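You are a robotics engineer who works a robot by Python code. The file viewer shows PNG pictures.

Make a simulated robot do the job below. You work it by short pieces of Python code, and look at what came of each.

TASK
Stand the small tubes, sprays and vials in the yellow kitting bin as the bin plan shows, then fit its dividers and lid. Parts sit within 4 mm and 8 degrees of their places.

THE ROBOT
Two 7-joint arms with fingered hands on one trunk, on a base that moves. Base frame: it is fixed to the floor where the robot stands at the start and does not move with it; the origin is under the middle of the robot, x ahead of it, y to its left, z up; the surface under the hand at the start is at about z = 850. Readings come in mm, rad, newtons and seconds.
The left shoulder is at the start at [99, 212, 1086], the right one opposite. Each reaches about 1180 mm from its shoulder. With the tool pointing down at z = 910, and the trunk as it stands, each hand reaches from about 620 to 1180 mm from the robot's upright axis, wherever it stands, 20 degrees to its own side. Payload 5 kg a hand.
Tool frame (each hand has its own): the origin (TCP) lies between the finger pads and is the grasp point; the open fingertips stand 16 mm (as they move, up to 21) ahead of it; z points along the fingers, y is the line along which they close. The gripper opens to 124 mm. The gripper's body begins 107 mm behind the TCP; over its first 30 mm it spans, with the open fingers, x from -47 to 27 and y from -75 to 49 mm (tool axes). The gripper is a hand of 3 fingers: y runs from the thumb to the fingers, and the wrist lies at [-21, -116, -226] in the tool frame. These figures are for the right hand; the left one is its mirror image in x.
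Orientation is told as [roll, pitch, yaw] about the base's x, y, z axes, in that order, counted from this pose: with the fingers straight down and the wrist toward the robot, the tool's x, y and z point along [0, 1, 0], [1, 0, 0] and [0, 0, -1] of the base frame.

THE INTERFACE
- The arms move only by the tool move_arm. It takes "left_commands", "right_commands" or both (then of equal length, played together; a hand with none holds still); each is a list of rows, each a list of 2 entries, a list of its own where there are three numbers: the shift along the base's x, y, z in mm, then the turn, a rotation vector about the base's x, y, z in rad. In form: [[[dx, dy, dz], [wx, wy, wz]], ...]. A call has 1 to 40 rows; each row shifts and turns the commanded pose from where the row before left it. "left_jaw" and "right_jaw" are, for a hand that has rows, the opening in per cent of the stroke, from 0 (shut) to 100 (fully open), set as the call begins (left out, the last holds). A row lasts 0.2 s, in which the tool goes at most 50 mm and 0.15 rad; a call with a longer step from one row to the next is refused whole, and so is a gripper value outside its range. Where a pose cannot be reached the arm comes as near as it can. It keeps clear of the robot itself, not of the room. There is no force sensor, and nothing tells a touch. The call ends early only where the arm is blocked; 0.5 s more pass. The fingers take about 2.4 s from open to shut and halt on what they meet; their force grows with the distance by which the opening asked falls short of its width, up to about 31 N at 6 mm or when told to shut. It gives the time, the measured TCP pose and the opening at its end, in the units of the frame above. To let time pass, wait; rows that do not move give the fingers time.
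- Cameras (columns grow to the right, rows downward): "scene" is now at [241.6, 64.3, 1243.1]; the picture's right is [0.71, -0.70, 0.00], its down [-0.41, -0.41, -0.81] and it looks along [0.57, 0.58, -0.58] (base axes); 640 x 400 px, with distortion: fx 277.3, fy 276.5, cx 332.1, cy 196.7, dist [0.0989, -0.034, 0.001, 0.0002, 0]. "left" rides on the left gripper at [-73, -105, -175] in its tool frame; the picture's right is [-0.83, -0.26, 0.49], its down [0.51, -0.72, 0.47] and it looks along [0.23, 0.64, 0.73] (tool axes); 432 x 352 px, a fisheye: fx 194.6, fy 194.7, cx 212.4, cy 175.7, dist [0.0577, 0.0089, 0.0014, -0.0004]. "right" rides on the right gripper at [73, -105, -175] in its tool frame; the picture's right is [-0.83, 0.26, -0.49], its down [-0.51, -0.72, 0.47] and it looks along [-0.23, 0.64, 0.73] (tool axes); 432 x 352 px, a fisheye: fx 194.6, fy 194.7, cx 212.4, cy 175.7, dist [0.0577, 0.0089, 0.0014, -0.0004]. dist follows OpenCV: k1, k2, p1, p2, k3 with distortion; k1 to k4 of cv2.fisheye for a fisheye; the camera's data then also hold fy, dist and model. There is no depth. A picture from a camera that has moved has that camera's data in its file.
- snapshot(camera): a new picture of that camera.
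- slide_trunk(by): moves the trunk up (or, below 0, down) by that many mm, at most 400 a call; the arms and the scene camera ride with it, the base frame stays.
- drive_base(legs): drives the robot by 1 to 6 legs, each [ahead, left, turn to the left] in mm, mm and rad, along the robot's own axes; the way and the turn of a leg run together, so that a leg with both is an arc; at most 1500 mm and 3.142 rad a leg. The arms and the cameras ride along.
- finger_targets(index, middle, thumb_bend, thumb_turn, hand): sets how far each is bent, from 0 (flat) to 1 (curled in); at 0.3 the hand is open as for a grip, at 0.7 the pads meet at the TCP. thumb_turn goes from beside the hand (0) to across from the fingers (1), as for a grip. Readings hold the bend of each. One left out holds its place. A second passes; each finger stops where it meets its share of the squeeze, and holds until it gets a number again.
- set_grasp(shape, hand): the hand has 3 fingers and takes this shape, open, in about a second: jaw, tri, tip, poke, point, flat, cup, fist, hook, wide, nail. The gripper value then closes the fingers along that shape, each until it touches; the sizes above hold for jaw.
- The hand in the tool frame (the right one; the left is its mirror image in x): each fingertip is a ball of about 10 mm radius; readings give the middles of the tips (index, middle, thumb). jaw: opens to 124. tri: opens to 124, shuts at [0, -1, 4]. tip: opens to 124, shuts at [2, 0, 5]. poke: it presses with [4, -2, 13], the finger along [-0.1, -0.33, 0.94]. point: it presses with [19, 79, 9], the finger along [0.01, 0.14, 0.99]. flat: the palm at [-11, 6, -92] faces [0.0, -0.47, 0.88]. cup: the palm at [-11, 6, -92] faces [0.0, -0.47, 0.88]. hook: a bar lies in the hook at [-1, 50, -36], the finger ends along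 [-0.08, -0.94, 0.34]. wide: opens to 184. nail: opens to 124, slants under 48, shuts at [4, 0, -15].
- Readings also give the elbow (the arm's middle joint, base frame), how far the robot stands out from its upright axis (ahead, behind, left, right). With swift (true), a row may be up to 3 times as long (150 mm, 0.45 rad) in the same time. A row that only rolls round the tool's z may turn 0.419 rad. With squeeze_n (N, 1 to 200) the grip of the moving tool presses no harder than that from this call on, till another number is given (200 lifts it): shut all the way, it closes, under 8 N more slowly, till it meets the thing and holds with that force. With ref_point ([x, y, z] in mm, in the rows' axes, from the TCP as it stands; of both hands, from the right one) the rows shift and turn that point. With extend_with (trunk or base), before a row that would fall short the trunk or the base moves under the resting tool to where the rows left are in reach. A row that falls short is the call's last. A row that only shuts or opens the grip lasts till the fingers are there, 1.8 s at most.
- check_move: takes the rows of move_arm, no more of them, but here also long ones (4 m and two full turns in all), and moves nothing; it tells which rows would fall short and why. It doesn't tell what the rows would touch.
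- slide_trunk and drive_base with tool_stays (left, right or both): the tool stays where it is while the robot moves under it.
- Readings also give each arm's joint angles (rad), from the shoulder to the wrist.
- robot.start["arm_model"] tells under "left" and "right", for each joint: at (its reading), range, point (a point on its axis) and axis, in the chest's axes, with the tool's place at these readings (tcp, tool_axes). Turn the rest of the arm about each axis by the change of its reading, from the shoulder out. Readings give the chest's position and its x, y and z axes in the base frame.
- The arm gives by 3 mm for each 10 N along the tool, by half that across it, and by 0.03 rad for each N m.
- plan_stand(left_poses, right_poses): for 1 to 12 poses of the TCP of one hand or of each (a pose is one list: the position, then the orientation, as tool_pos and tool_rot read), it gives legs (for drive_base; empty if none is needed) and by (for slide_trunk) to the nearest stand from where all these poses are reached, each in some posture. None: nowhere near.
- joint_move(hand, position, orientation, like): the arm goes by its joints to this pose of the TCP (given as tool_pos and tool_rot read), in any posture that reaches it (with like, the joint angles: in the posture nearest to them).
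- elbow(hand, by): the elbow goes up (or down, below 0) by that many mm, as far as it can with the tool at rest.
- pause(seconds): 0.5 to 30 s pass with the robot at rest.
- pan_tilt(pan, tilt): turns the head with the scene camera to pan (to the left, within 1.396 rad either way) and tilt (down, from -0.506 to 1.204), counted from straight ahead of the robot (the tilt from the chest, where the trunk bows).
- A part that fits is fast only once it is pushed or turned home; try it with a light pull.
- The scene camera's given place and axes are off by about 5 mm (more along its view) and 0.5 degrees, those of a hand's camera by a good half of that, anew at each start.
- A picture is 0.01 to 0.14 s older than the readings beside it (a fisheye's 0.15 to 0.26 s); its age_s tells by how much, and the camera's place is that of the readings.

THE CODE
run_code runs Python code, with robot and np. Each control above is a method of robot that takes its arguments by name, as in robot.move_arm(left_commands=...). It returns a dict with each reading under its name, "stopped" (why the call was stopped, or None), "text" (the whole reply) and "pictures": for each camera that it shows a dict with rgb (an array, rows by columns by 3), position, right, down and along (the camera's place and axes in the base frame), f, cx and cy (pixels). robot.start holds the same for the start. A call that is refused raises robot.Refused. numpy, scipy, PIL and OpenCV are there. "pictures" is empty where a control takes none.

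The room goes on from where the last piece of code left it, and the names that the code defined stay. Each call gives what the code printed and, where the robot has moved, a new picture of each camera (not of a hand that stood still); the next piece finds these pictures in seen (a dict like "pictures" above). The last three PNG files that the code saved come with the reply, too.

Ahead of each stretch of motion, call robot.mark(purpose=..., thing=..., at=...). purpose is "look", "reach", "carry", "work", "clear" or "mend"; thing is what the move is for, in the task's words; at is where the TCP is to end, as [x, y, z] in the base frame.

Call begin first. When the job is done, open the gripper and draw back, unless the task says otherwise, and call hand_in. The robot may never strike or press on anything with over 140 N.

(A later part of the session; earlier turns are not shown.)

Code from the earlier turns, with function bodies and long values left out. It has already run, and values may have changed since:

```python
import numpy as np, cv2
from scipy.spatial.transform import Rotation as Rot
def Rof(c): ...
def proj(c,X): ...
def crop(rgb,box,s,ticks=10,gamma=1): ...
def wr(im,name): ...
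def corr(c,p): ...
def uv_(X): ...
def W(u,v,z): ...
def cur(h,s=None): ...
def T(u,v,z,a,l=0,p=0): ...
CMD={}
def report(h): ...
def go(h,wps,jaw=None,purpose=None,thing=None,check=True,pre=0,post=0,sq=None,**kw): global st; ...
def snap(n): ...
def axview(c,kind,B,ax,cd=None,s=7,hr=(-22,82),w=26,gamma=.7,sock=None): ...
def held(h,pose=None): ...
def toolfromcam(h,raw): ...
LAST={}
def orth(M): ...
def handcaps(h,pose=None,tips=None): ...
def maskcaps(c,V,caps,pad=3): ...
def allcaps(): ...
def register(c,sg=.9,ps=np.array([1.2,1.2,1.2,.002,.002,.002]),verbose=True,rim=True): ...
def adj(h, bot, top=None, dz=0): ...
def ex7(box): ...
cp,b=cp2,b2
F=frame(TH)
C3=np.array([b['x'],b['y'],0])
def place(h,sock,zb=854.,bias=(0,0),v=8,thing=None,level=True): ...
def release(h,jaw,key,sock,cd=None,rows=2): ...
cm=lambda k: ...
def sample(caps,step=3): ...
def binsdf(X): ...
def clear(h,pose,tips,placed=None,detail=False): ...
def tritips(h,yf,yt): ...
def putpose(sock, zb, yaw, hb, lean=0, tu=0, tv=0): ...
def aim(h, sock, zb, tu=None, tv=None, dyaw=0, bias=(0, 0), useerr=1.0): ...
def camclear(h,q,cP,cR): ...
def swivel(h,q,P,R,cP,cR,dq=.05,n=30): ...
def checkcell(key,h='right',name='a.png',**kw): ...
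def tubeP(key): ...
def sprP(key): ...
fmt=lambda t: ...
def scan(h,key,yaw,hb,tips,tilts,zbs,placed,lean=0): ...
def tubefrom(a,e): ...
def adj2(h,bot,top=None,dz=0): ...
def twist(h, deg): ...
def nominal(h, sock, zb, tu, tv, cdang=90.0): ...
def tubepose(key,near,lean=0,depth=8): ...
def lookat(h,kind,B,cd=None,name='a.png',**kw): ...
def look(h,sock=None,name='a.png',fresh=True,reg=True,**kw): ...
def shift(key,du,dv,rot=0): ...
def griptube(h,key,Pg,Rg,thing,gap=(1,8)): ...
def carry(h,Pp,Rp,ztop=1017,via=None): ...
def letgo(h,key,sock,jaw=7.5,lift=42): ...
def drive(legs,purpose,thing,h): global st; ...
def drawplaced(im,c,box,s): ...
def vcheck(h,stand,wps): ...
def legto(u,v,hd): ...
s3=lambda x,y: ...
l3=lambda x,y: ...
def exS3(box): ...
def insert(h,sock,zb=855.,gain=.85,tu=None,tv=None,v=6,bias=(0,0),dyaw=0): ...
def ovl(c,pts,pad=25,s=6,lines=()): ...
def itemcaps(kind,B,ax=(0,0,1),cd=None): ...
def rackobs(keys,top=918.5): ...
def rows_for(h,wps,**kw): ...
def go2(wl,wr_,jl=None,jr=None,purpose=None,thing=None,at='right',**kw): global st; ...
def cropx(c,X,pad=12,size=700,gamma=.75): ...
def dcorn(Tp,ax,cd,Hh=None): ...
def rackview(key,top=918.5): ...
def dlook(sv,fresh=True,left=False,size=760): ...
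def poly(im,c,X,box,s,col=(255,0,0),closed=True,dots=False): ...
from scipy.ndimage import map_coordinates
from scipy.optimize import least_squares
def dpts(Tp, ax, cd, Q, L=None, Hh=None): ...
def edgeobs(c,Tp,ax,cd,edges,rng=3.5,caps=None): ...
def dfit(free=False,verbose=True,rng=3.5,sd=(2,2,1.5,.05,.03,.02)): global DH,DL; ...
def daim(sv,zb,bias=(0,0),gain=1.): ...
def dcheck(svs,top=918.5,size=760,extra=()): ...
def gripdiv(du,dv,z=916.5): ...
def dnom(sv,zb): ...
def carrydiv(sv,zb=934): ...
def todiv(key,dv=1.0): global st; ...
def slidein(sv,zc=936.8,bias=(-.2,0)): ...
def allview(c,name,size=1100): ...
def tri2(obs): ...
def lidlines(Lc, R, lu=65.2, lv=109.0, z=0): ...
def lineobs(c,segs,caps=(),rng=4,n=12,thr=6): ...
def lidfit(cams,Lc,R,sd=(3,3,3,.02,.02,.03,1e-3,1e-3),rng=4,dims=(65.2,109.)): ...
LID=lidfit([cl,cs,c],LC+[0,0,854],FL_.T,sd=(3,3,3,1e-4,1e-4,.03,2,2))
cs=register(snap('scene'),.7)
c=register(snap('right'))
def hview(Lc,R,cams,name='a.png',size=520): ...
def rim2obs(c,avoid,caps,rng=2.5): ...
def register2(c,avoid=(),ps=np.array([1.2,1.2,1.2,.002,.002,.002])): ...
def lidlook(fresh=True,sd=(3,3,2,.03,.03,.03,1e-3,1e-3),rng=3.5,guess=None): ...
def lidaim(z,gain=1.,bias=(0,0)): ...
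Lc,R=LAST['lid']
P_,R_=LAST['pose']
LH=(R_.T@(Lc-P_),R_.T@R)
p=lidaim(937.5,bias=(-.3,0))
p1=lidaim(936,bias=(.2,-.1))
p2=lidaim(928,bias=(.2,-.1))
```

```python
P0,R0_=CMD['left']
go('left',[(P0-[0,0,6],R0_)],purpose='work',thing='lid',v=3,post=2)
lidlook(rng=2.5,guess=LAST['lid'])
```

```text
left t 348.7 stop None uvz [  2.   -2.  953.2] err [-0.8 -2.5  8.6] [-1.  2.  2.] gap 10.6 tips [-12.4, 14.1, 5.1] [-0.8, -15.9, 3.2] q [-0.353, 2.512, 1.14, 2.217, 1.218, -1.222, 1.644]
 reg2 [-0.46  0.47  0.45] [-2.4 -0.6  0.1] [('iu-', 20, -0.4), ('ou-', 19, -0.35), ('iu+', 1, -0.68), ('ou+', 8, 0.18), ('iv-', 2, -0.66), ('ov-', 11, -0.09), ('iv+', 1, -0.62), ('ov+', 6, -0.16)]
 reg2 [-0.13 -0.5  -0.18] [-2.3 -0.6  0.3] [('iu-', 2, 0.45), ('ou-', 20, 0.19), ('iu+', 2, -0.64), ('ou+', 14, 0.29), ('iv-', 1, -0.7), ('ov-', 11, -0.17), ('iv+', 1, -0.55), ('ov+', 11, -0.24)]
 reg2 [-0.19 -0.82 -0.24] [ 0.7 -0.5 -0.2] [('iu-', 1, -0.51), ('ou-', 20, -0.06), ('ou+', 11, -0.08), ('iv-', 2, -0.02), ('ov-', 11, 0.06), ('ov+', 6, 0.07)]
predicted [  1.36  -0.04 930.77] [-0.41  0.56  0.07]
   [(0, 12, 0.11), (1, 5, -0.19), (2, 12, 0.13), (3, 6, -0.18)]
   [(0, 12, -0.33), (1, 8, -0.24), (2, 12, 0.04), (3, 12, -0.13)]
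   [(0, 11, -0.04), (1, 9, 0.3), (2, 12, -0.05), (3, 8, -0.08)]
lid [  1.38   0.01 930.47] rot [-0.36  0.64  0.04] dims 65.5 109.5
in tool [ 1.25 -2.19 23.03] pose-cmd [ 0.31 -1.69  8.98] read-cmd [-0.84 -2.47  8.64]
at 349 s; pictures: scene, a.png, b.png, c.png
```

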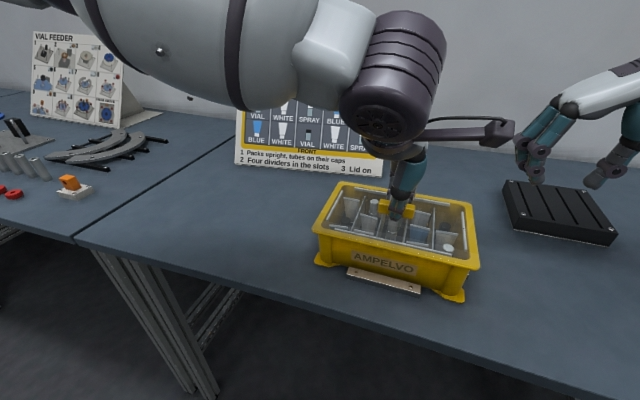

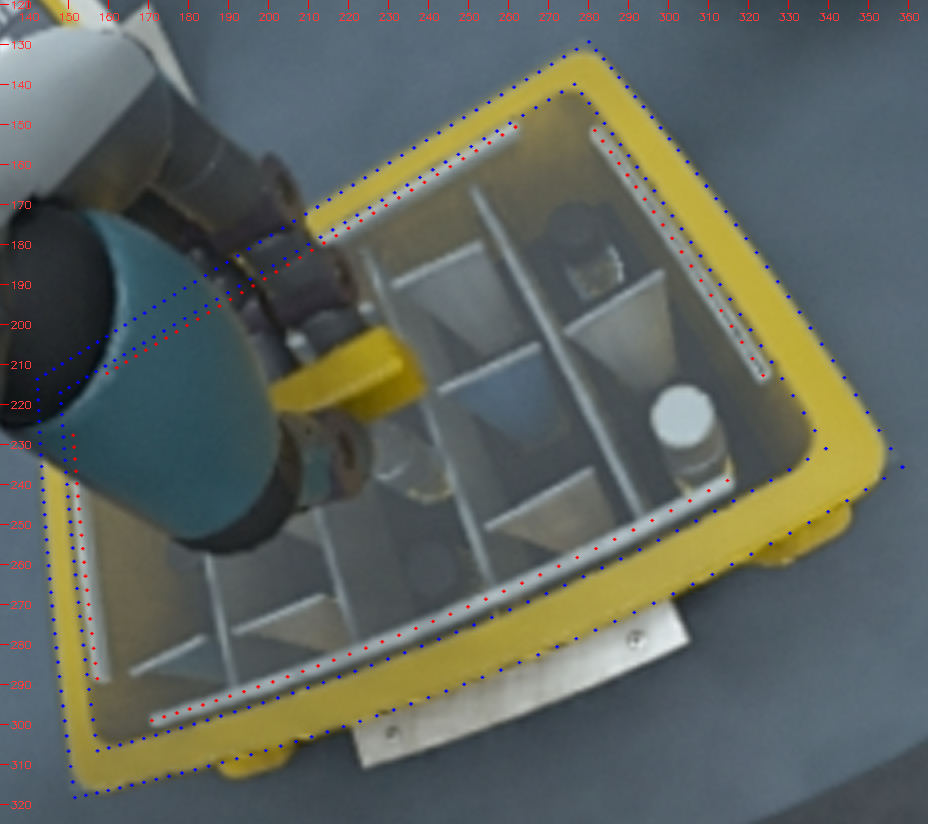

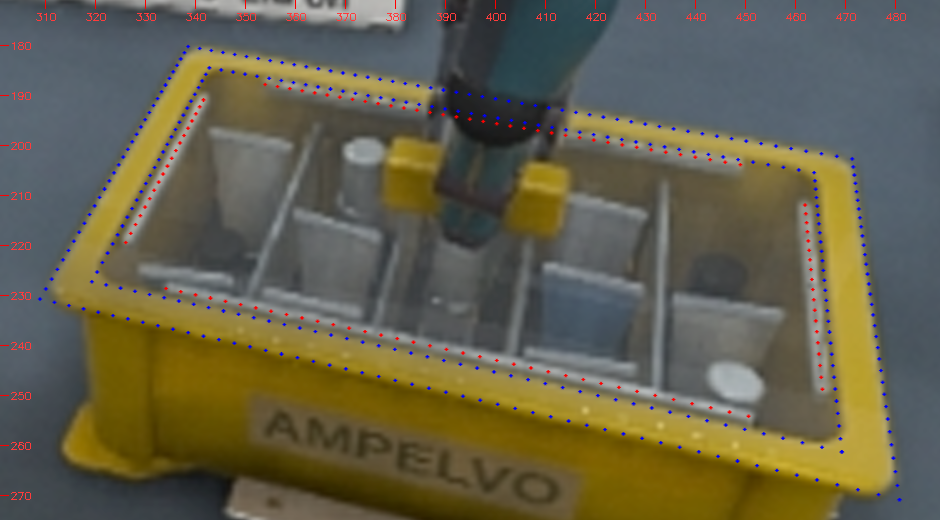

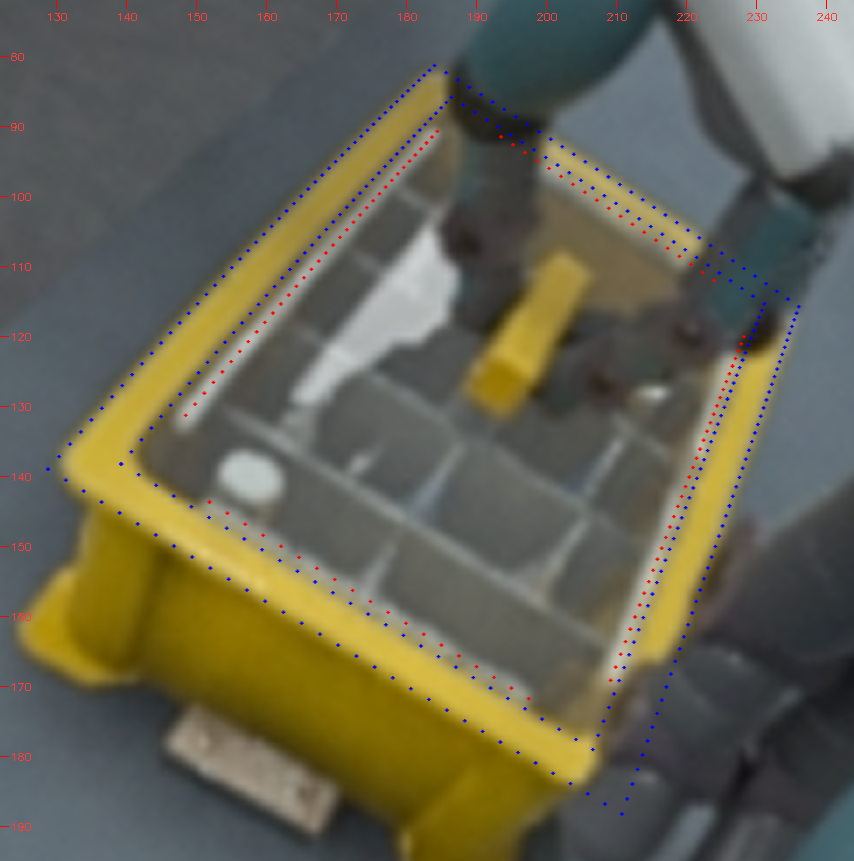

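```python
P0,R0_=CMD['left']
go('left',[(P0+[0,0,8],R0_)],purpose='clear',thing='lid',v=5)
go('left',[],jaw=30,post=1,sq=200)
P0,R0_=CMD['left']
go('left',[(P0+[0,0,45],R0_,15),T(-10,130,1040,5),T(-20,250,1050,8)],purpose='clear',thing='lid',jaw=40,blend=25)
lidlook(rng=2.5,guess=LAST['lid'])
```

```text
left t 349.4 stop None uvz [  2.1  -1.4 953.5] err [-0.7 -1.9  0.9] [1. 4. 2.] gap 10.6 tips [-12.4, 14.1, 5.1] [-0.8, -15.9, 3.2] q [-0.347, 2.512, 1.138, 2.218, 1.222, -1.223, 1.642]
left t 351.1 stop None uvz [  2.3  -1.1 954. ] err [-0.5 -1.5  1.4] [2. 3. 2.] gap 41.4 tips [-12.1, 28.3, 4.9] [0.6, -36.3, 3.8] q [-0.347, 2.51, 1.148, 2.218, 1.227, -1.232, 1.637]
left t 354.0 stop None uvz [ -19.4  250.1 1048.5] err [ 0.6  0.1 -1.5] [-2. -2.  5.] gap 48.4 tips [-12.2, 33.8, 5.6] [0.6, -36.3, 3.8] q [-0.122, 1.969, 1.105, 2.227, 1.403, -1.346, 1.157]
 reg2 [-0.32  1.11  0.17] [-0.  -0.3  4.5] [('iu-', 1, -0.95), ('ou-', 12, -0.29), ('iu+', 2, -0.29), ('ou+', 20, -0.04), ('iv-', 1, -0.33), ('ov-', 2, 0.12), ('iv+', 2, -0.34), ('ov+', 11, -0.13)]
 reg2 [-0.08 -0.42 -0.28] [-2.4 -0.5  0.1] [('iu-', 2, 0.4), ('ou-', 20, 0.17), ('iu+', 2, -0.58), ('ou+', 20, 0.19), ('iv-', 1, -0.65), ('ov-', 11, -0.19), ('iv+', 1, -0.42), ('ov+', 11, -0.26)]
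 reg2 [-0.5  -2.23  0.31] [ 1.1 -1.  -0.6] [('iu-', 1, -0.58), ('ou-', 20, -0.03), ('ou+', 13, 0.04), ('iv-', 2, -0.04), ('ov-', 11, 0.13), ('iv+', 1, 0.16), ('ov+', 11, 0.07)]
predicted [  1.38   0.01 930.47] [-0.36  0.64  0.04]
   [(0, 8, 0.4), (1, 12, 0.18), (2, 4, 0.39), (3, 12, -0.24)]
   [(0, 12, -0.3), (1, 12, -0.32), (2, 12, 0.23), (3, 12, -0.15)]
   [(0, 12, -0.29), (1, 12, 0.11), (2, 12, 0.18), (3, 9, -0.31)]
lid [  0.69   0.2  930.61] rot [-0.31  0.7   0.38] dims 65.5 109.5
in tool [-249.94  -13.01  117.46] pose-cmd [-1.38 -0.7  -1.52] read-cmd [ 0.62  0.12 -1.5 ]
at 354 s; pictures: scene, left, a.png, b.png, c.png
```

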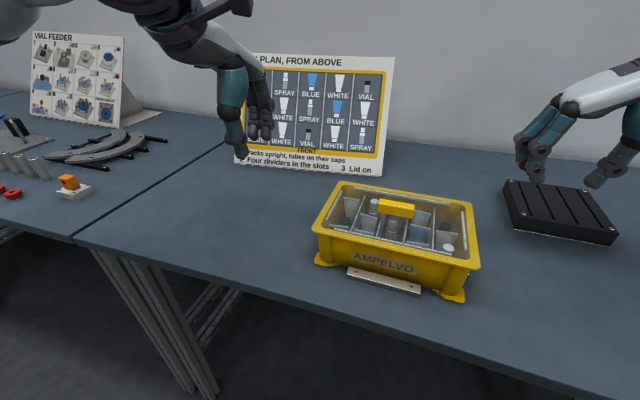

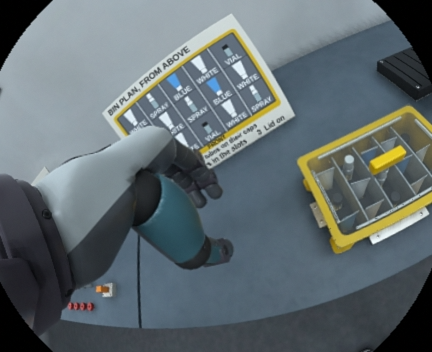

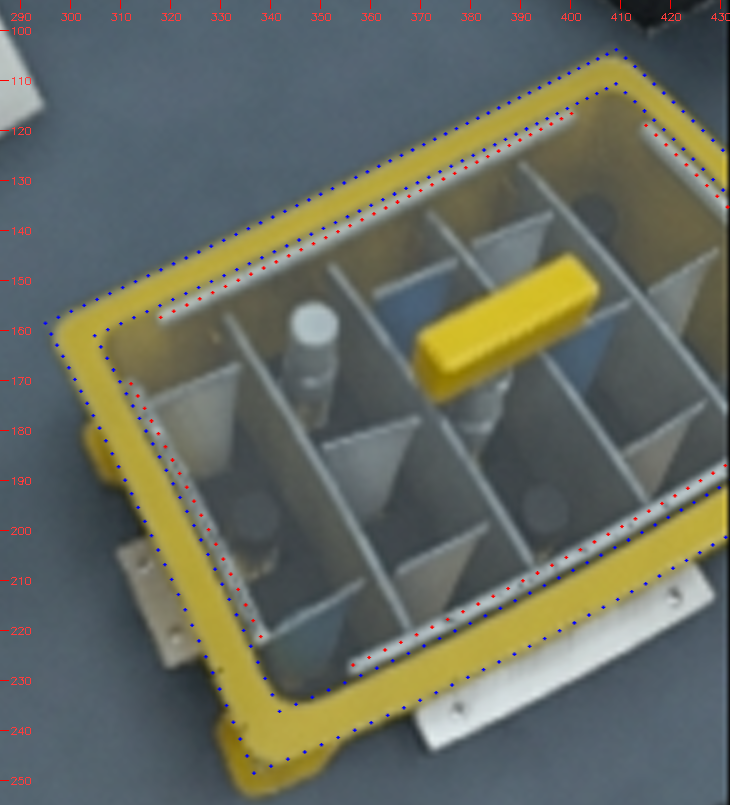

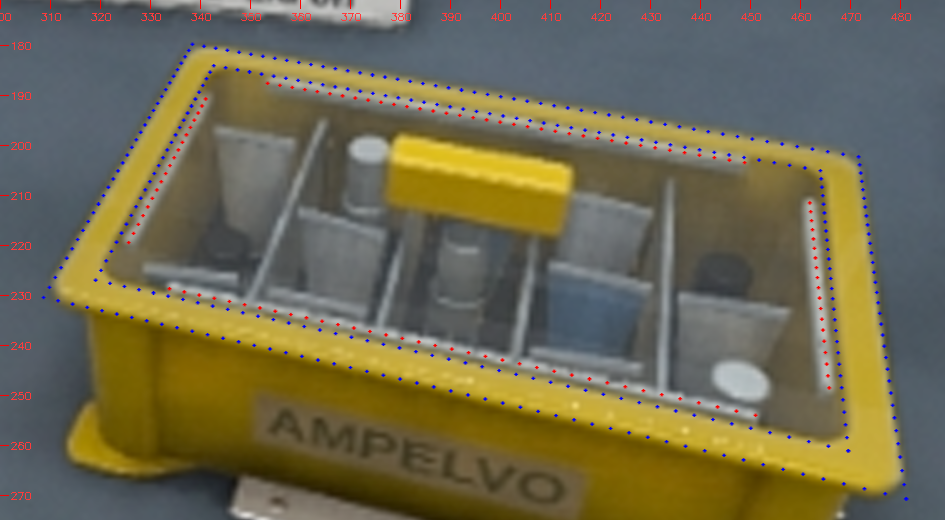

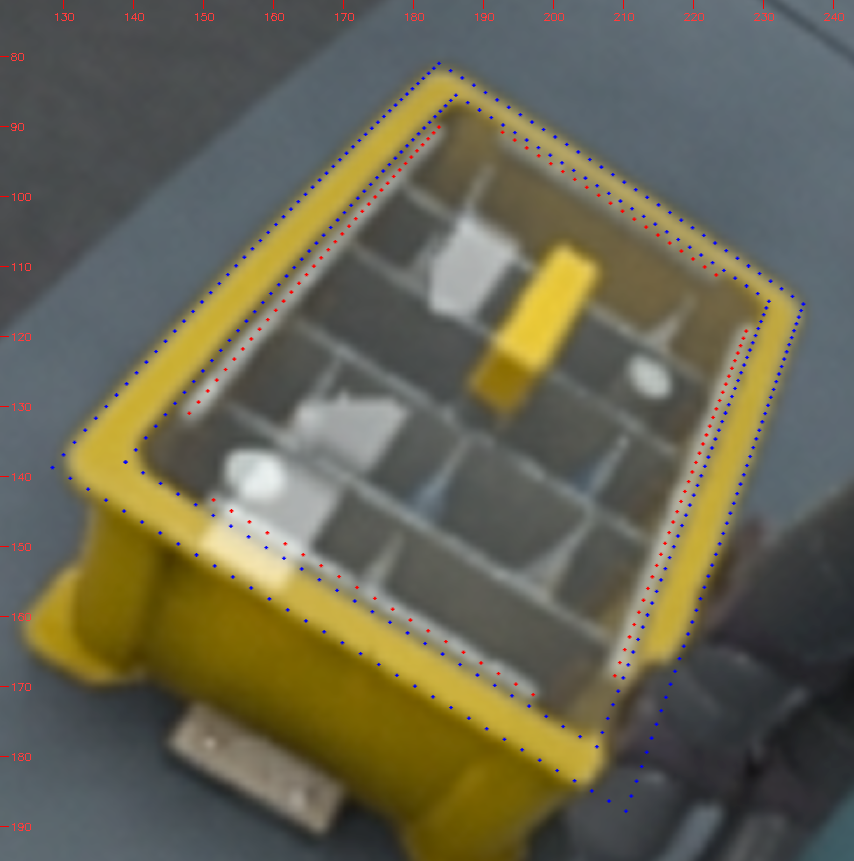

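```python
cl,cs,c=LAST['cams']
for nm,o in dict(BL=[(cl,(369,160.5)),(cs,(379.5,197.7)),(c,(206.5,109.7))],BR=[(cl,(400,144.5)),(cs,(414.5,203.7)),(c,(198.5,124.3))],FR=[(cl,(405.7,151.5)),(cs,(413.7,209.5)),(c,(191.7,120.3))],FL=[(cl,(374.3,168.3)),(cs,(378,203.3)),(c,(201,106.7))]).items():
    X,e=tri2(o); print(nm,uv_(X),e)
print('expected top if seated: 931+3+20 = 954')
```

```text
BL [  6.99  30.18 957.05] [0.9, 1.0, 0.4]
BR [  7.64 -28.38 957.21] [0.7, 0.6, 0.2]
FR [ -7.09 -28.47 956.5 ] [0.7, 0.5, 0.5]
FL [ -6.84  29.96 955.45] [0.7, 0.9, 0.5]
expected top if seated: 931+3+20 = 954
at 354 s; pictures: none, as the robot has not moved
```

```python
import matplotlib
```

```text
Traceback (most recent call last):
  File "code175", line 1, in <module>
    import matplotlib
ModuleNotFoundError: No module named 'matplotlib'
at 354 s; pictures: none, as the robot has not moved
```

```python
def prof(cc,axi,sg,tr,z=931.,rr=(-20,16)):
    base=b['ou'] if axi==0 else b['ov']; s=np.arange(rr[0],rr[1],.5); t=np.linspace(tr[0],tr[1],120)
    q=np.zeros((len(s),len(t),3)); q[...,axi]=sg*(base+s[:,None]); q[...,1-axi]=t[None]; q[...,2]=z
    X=q.reshape(-1,3)@F+np.r_[C3[:2],0]; p=proj(cc,X)
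    return s,np.stack([map_coordinates(cc['rgb'][...,k].astype(float),[p[:,1],p[:,0]],order=1).reshape(len(s),-1).mean(1) for k in range(3)],-1)
def plot(lst,name):
    ims=[]
    for title,(s,y) in lst:
        im=np.full((330,740,3),255,np.uint8)
        for x in range(int(s[0]),int(s[-1])+1,2):
            q=int((x-s[0])*20+10); cv2.line(im,(q,20),(q,320),(225,225,225),1); cv2.putText(im,str(x),(q-8,328),0,.35,(0,0,0),1)
        for k,col in((0,(255,0,0)),(2,(0,0,255))):
            yy=y[:,k]; lo,hi=(yy.min(),yy.max()); cv2.polylines(im,[np.stack([(s-s[0])*20+10,315-(yy-lo)/(hi-lo)*290],-1).astype(np.int32)],False,col,1,cv2.LINE_AA)
        cv2.putText(im,title,(10,14),0,.5,(0,0,0),1); ims.append(im)
    wr(np.vstack([np.hstack(ims[i:i+2]) for i in range(0,len(ims),2)]),name)
print([uv_(x['position']) for x in(cl,cs,c)])
plot([('scene back',prof(cs,0,1,(-100,-45))),('scene front',prof(cs,0,-1,(-100,100))),('right cam, left edge',prof(c,1,1,(-50,50))),('right cam, right edge',prof(c,1,-1,(0,50))),('left cam back',prof(cl,0,1,(-90,90))),('left cam left',prof(cl,1,1,(35,60)))],'a.png')
wr(crop(cs['rgb'],(305,172,490,290),7,gamma=.9),'b.png')
```

```text
[array([-115.44,  160.28, 1224.62]), array([-389.92,  -15.11, 1237.  ]), array([  -5.32, -329.47, 1194.22])]
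at 354 s; pictures: a.png, b.png
```

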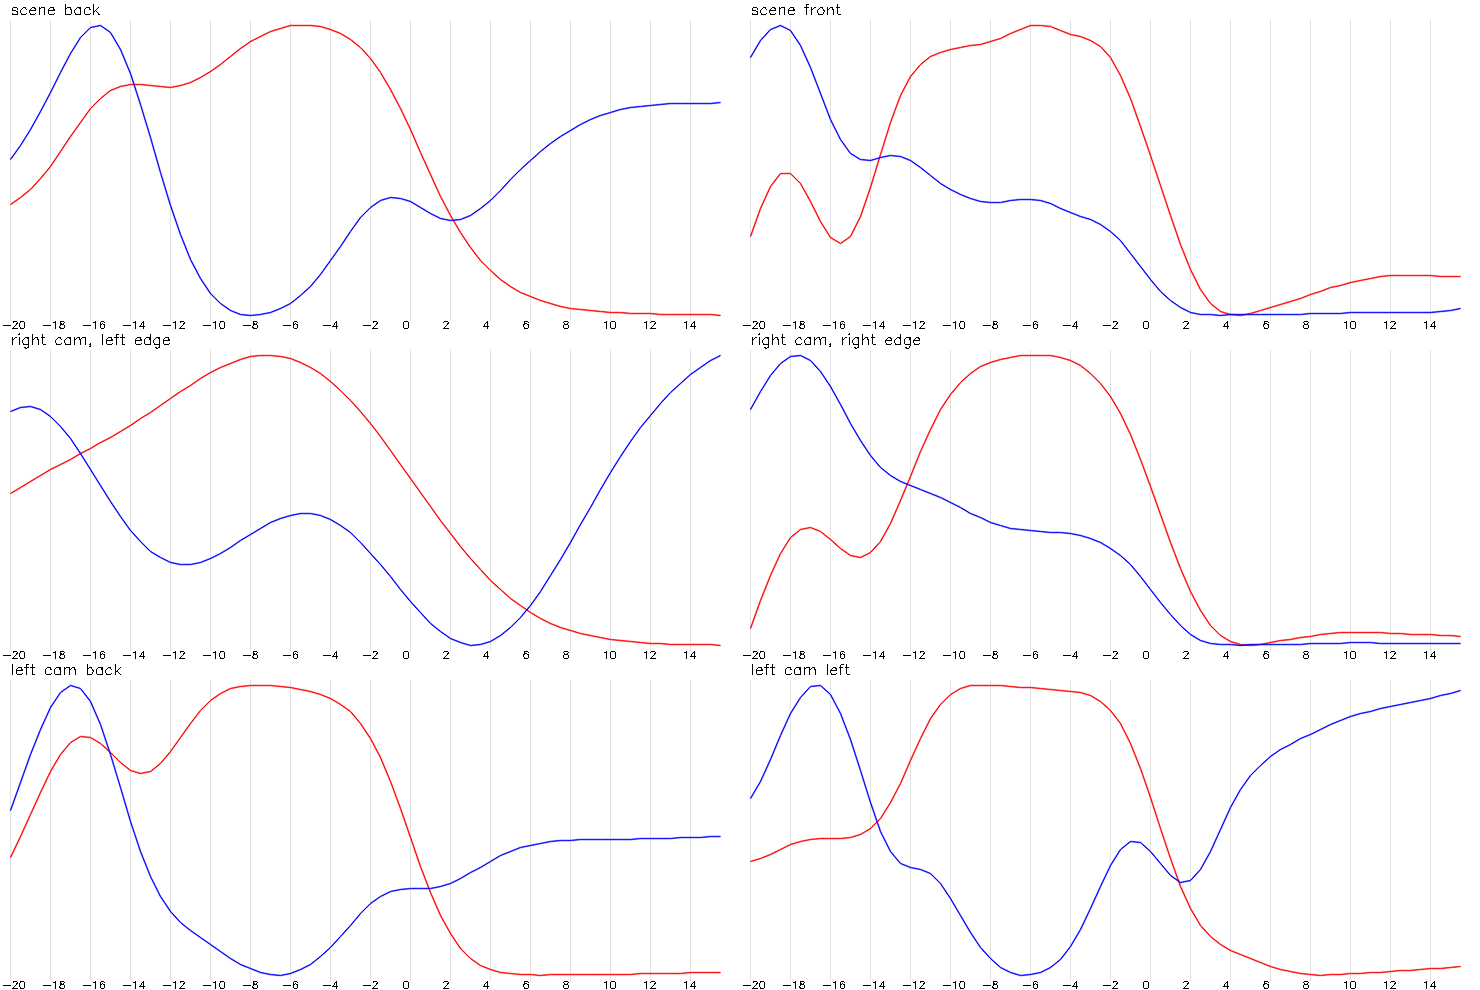

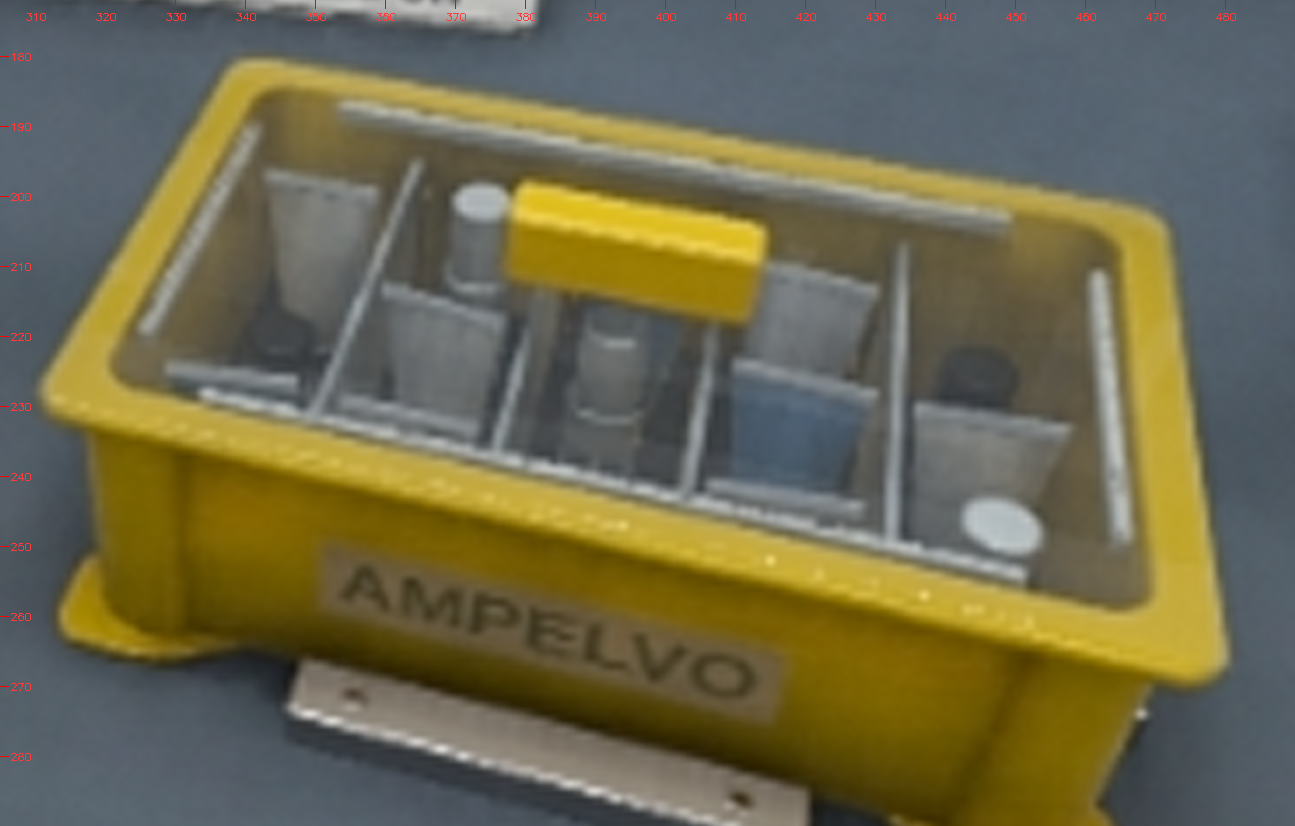

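Request:
hand_in()

```text
Handed in.
```

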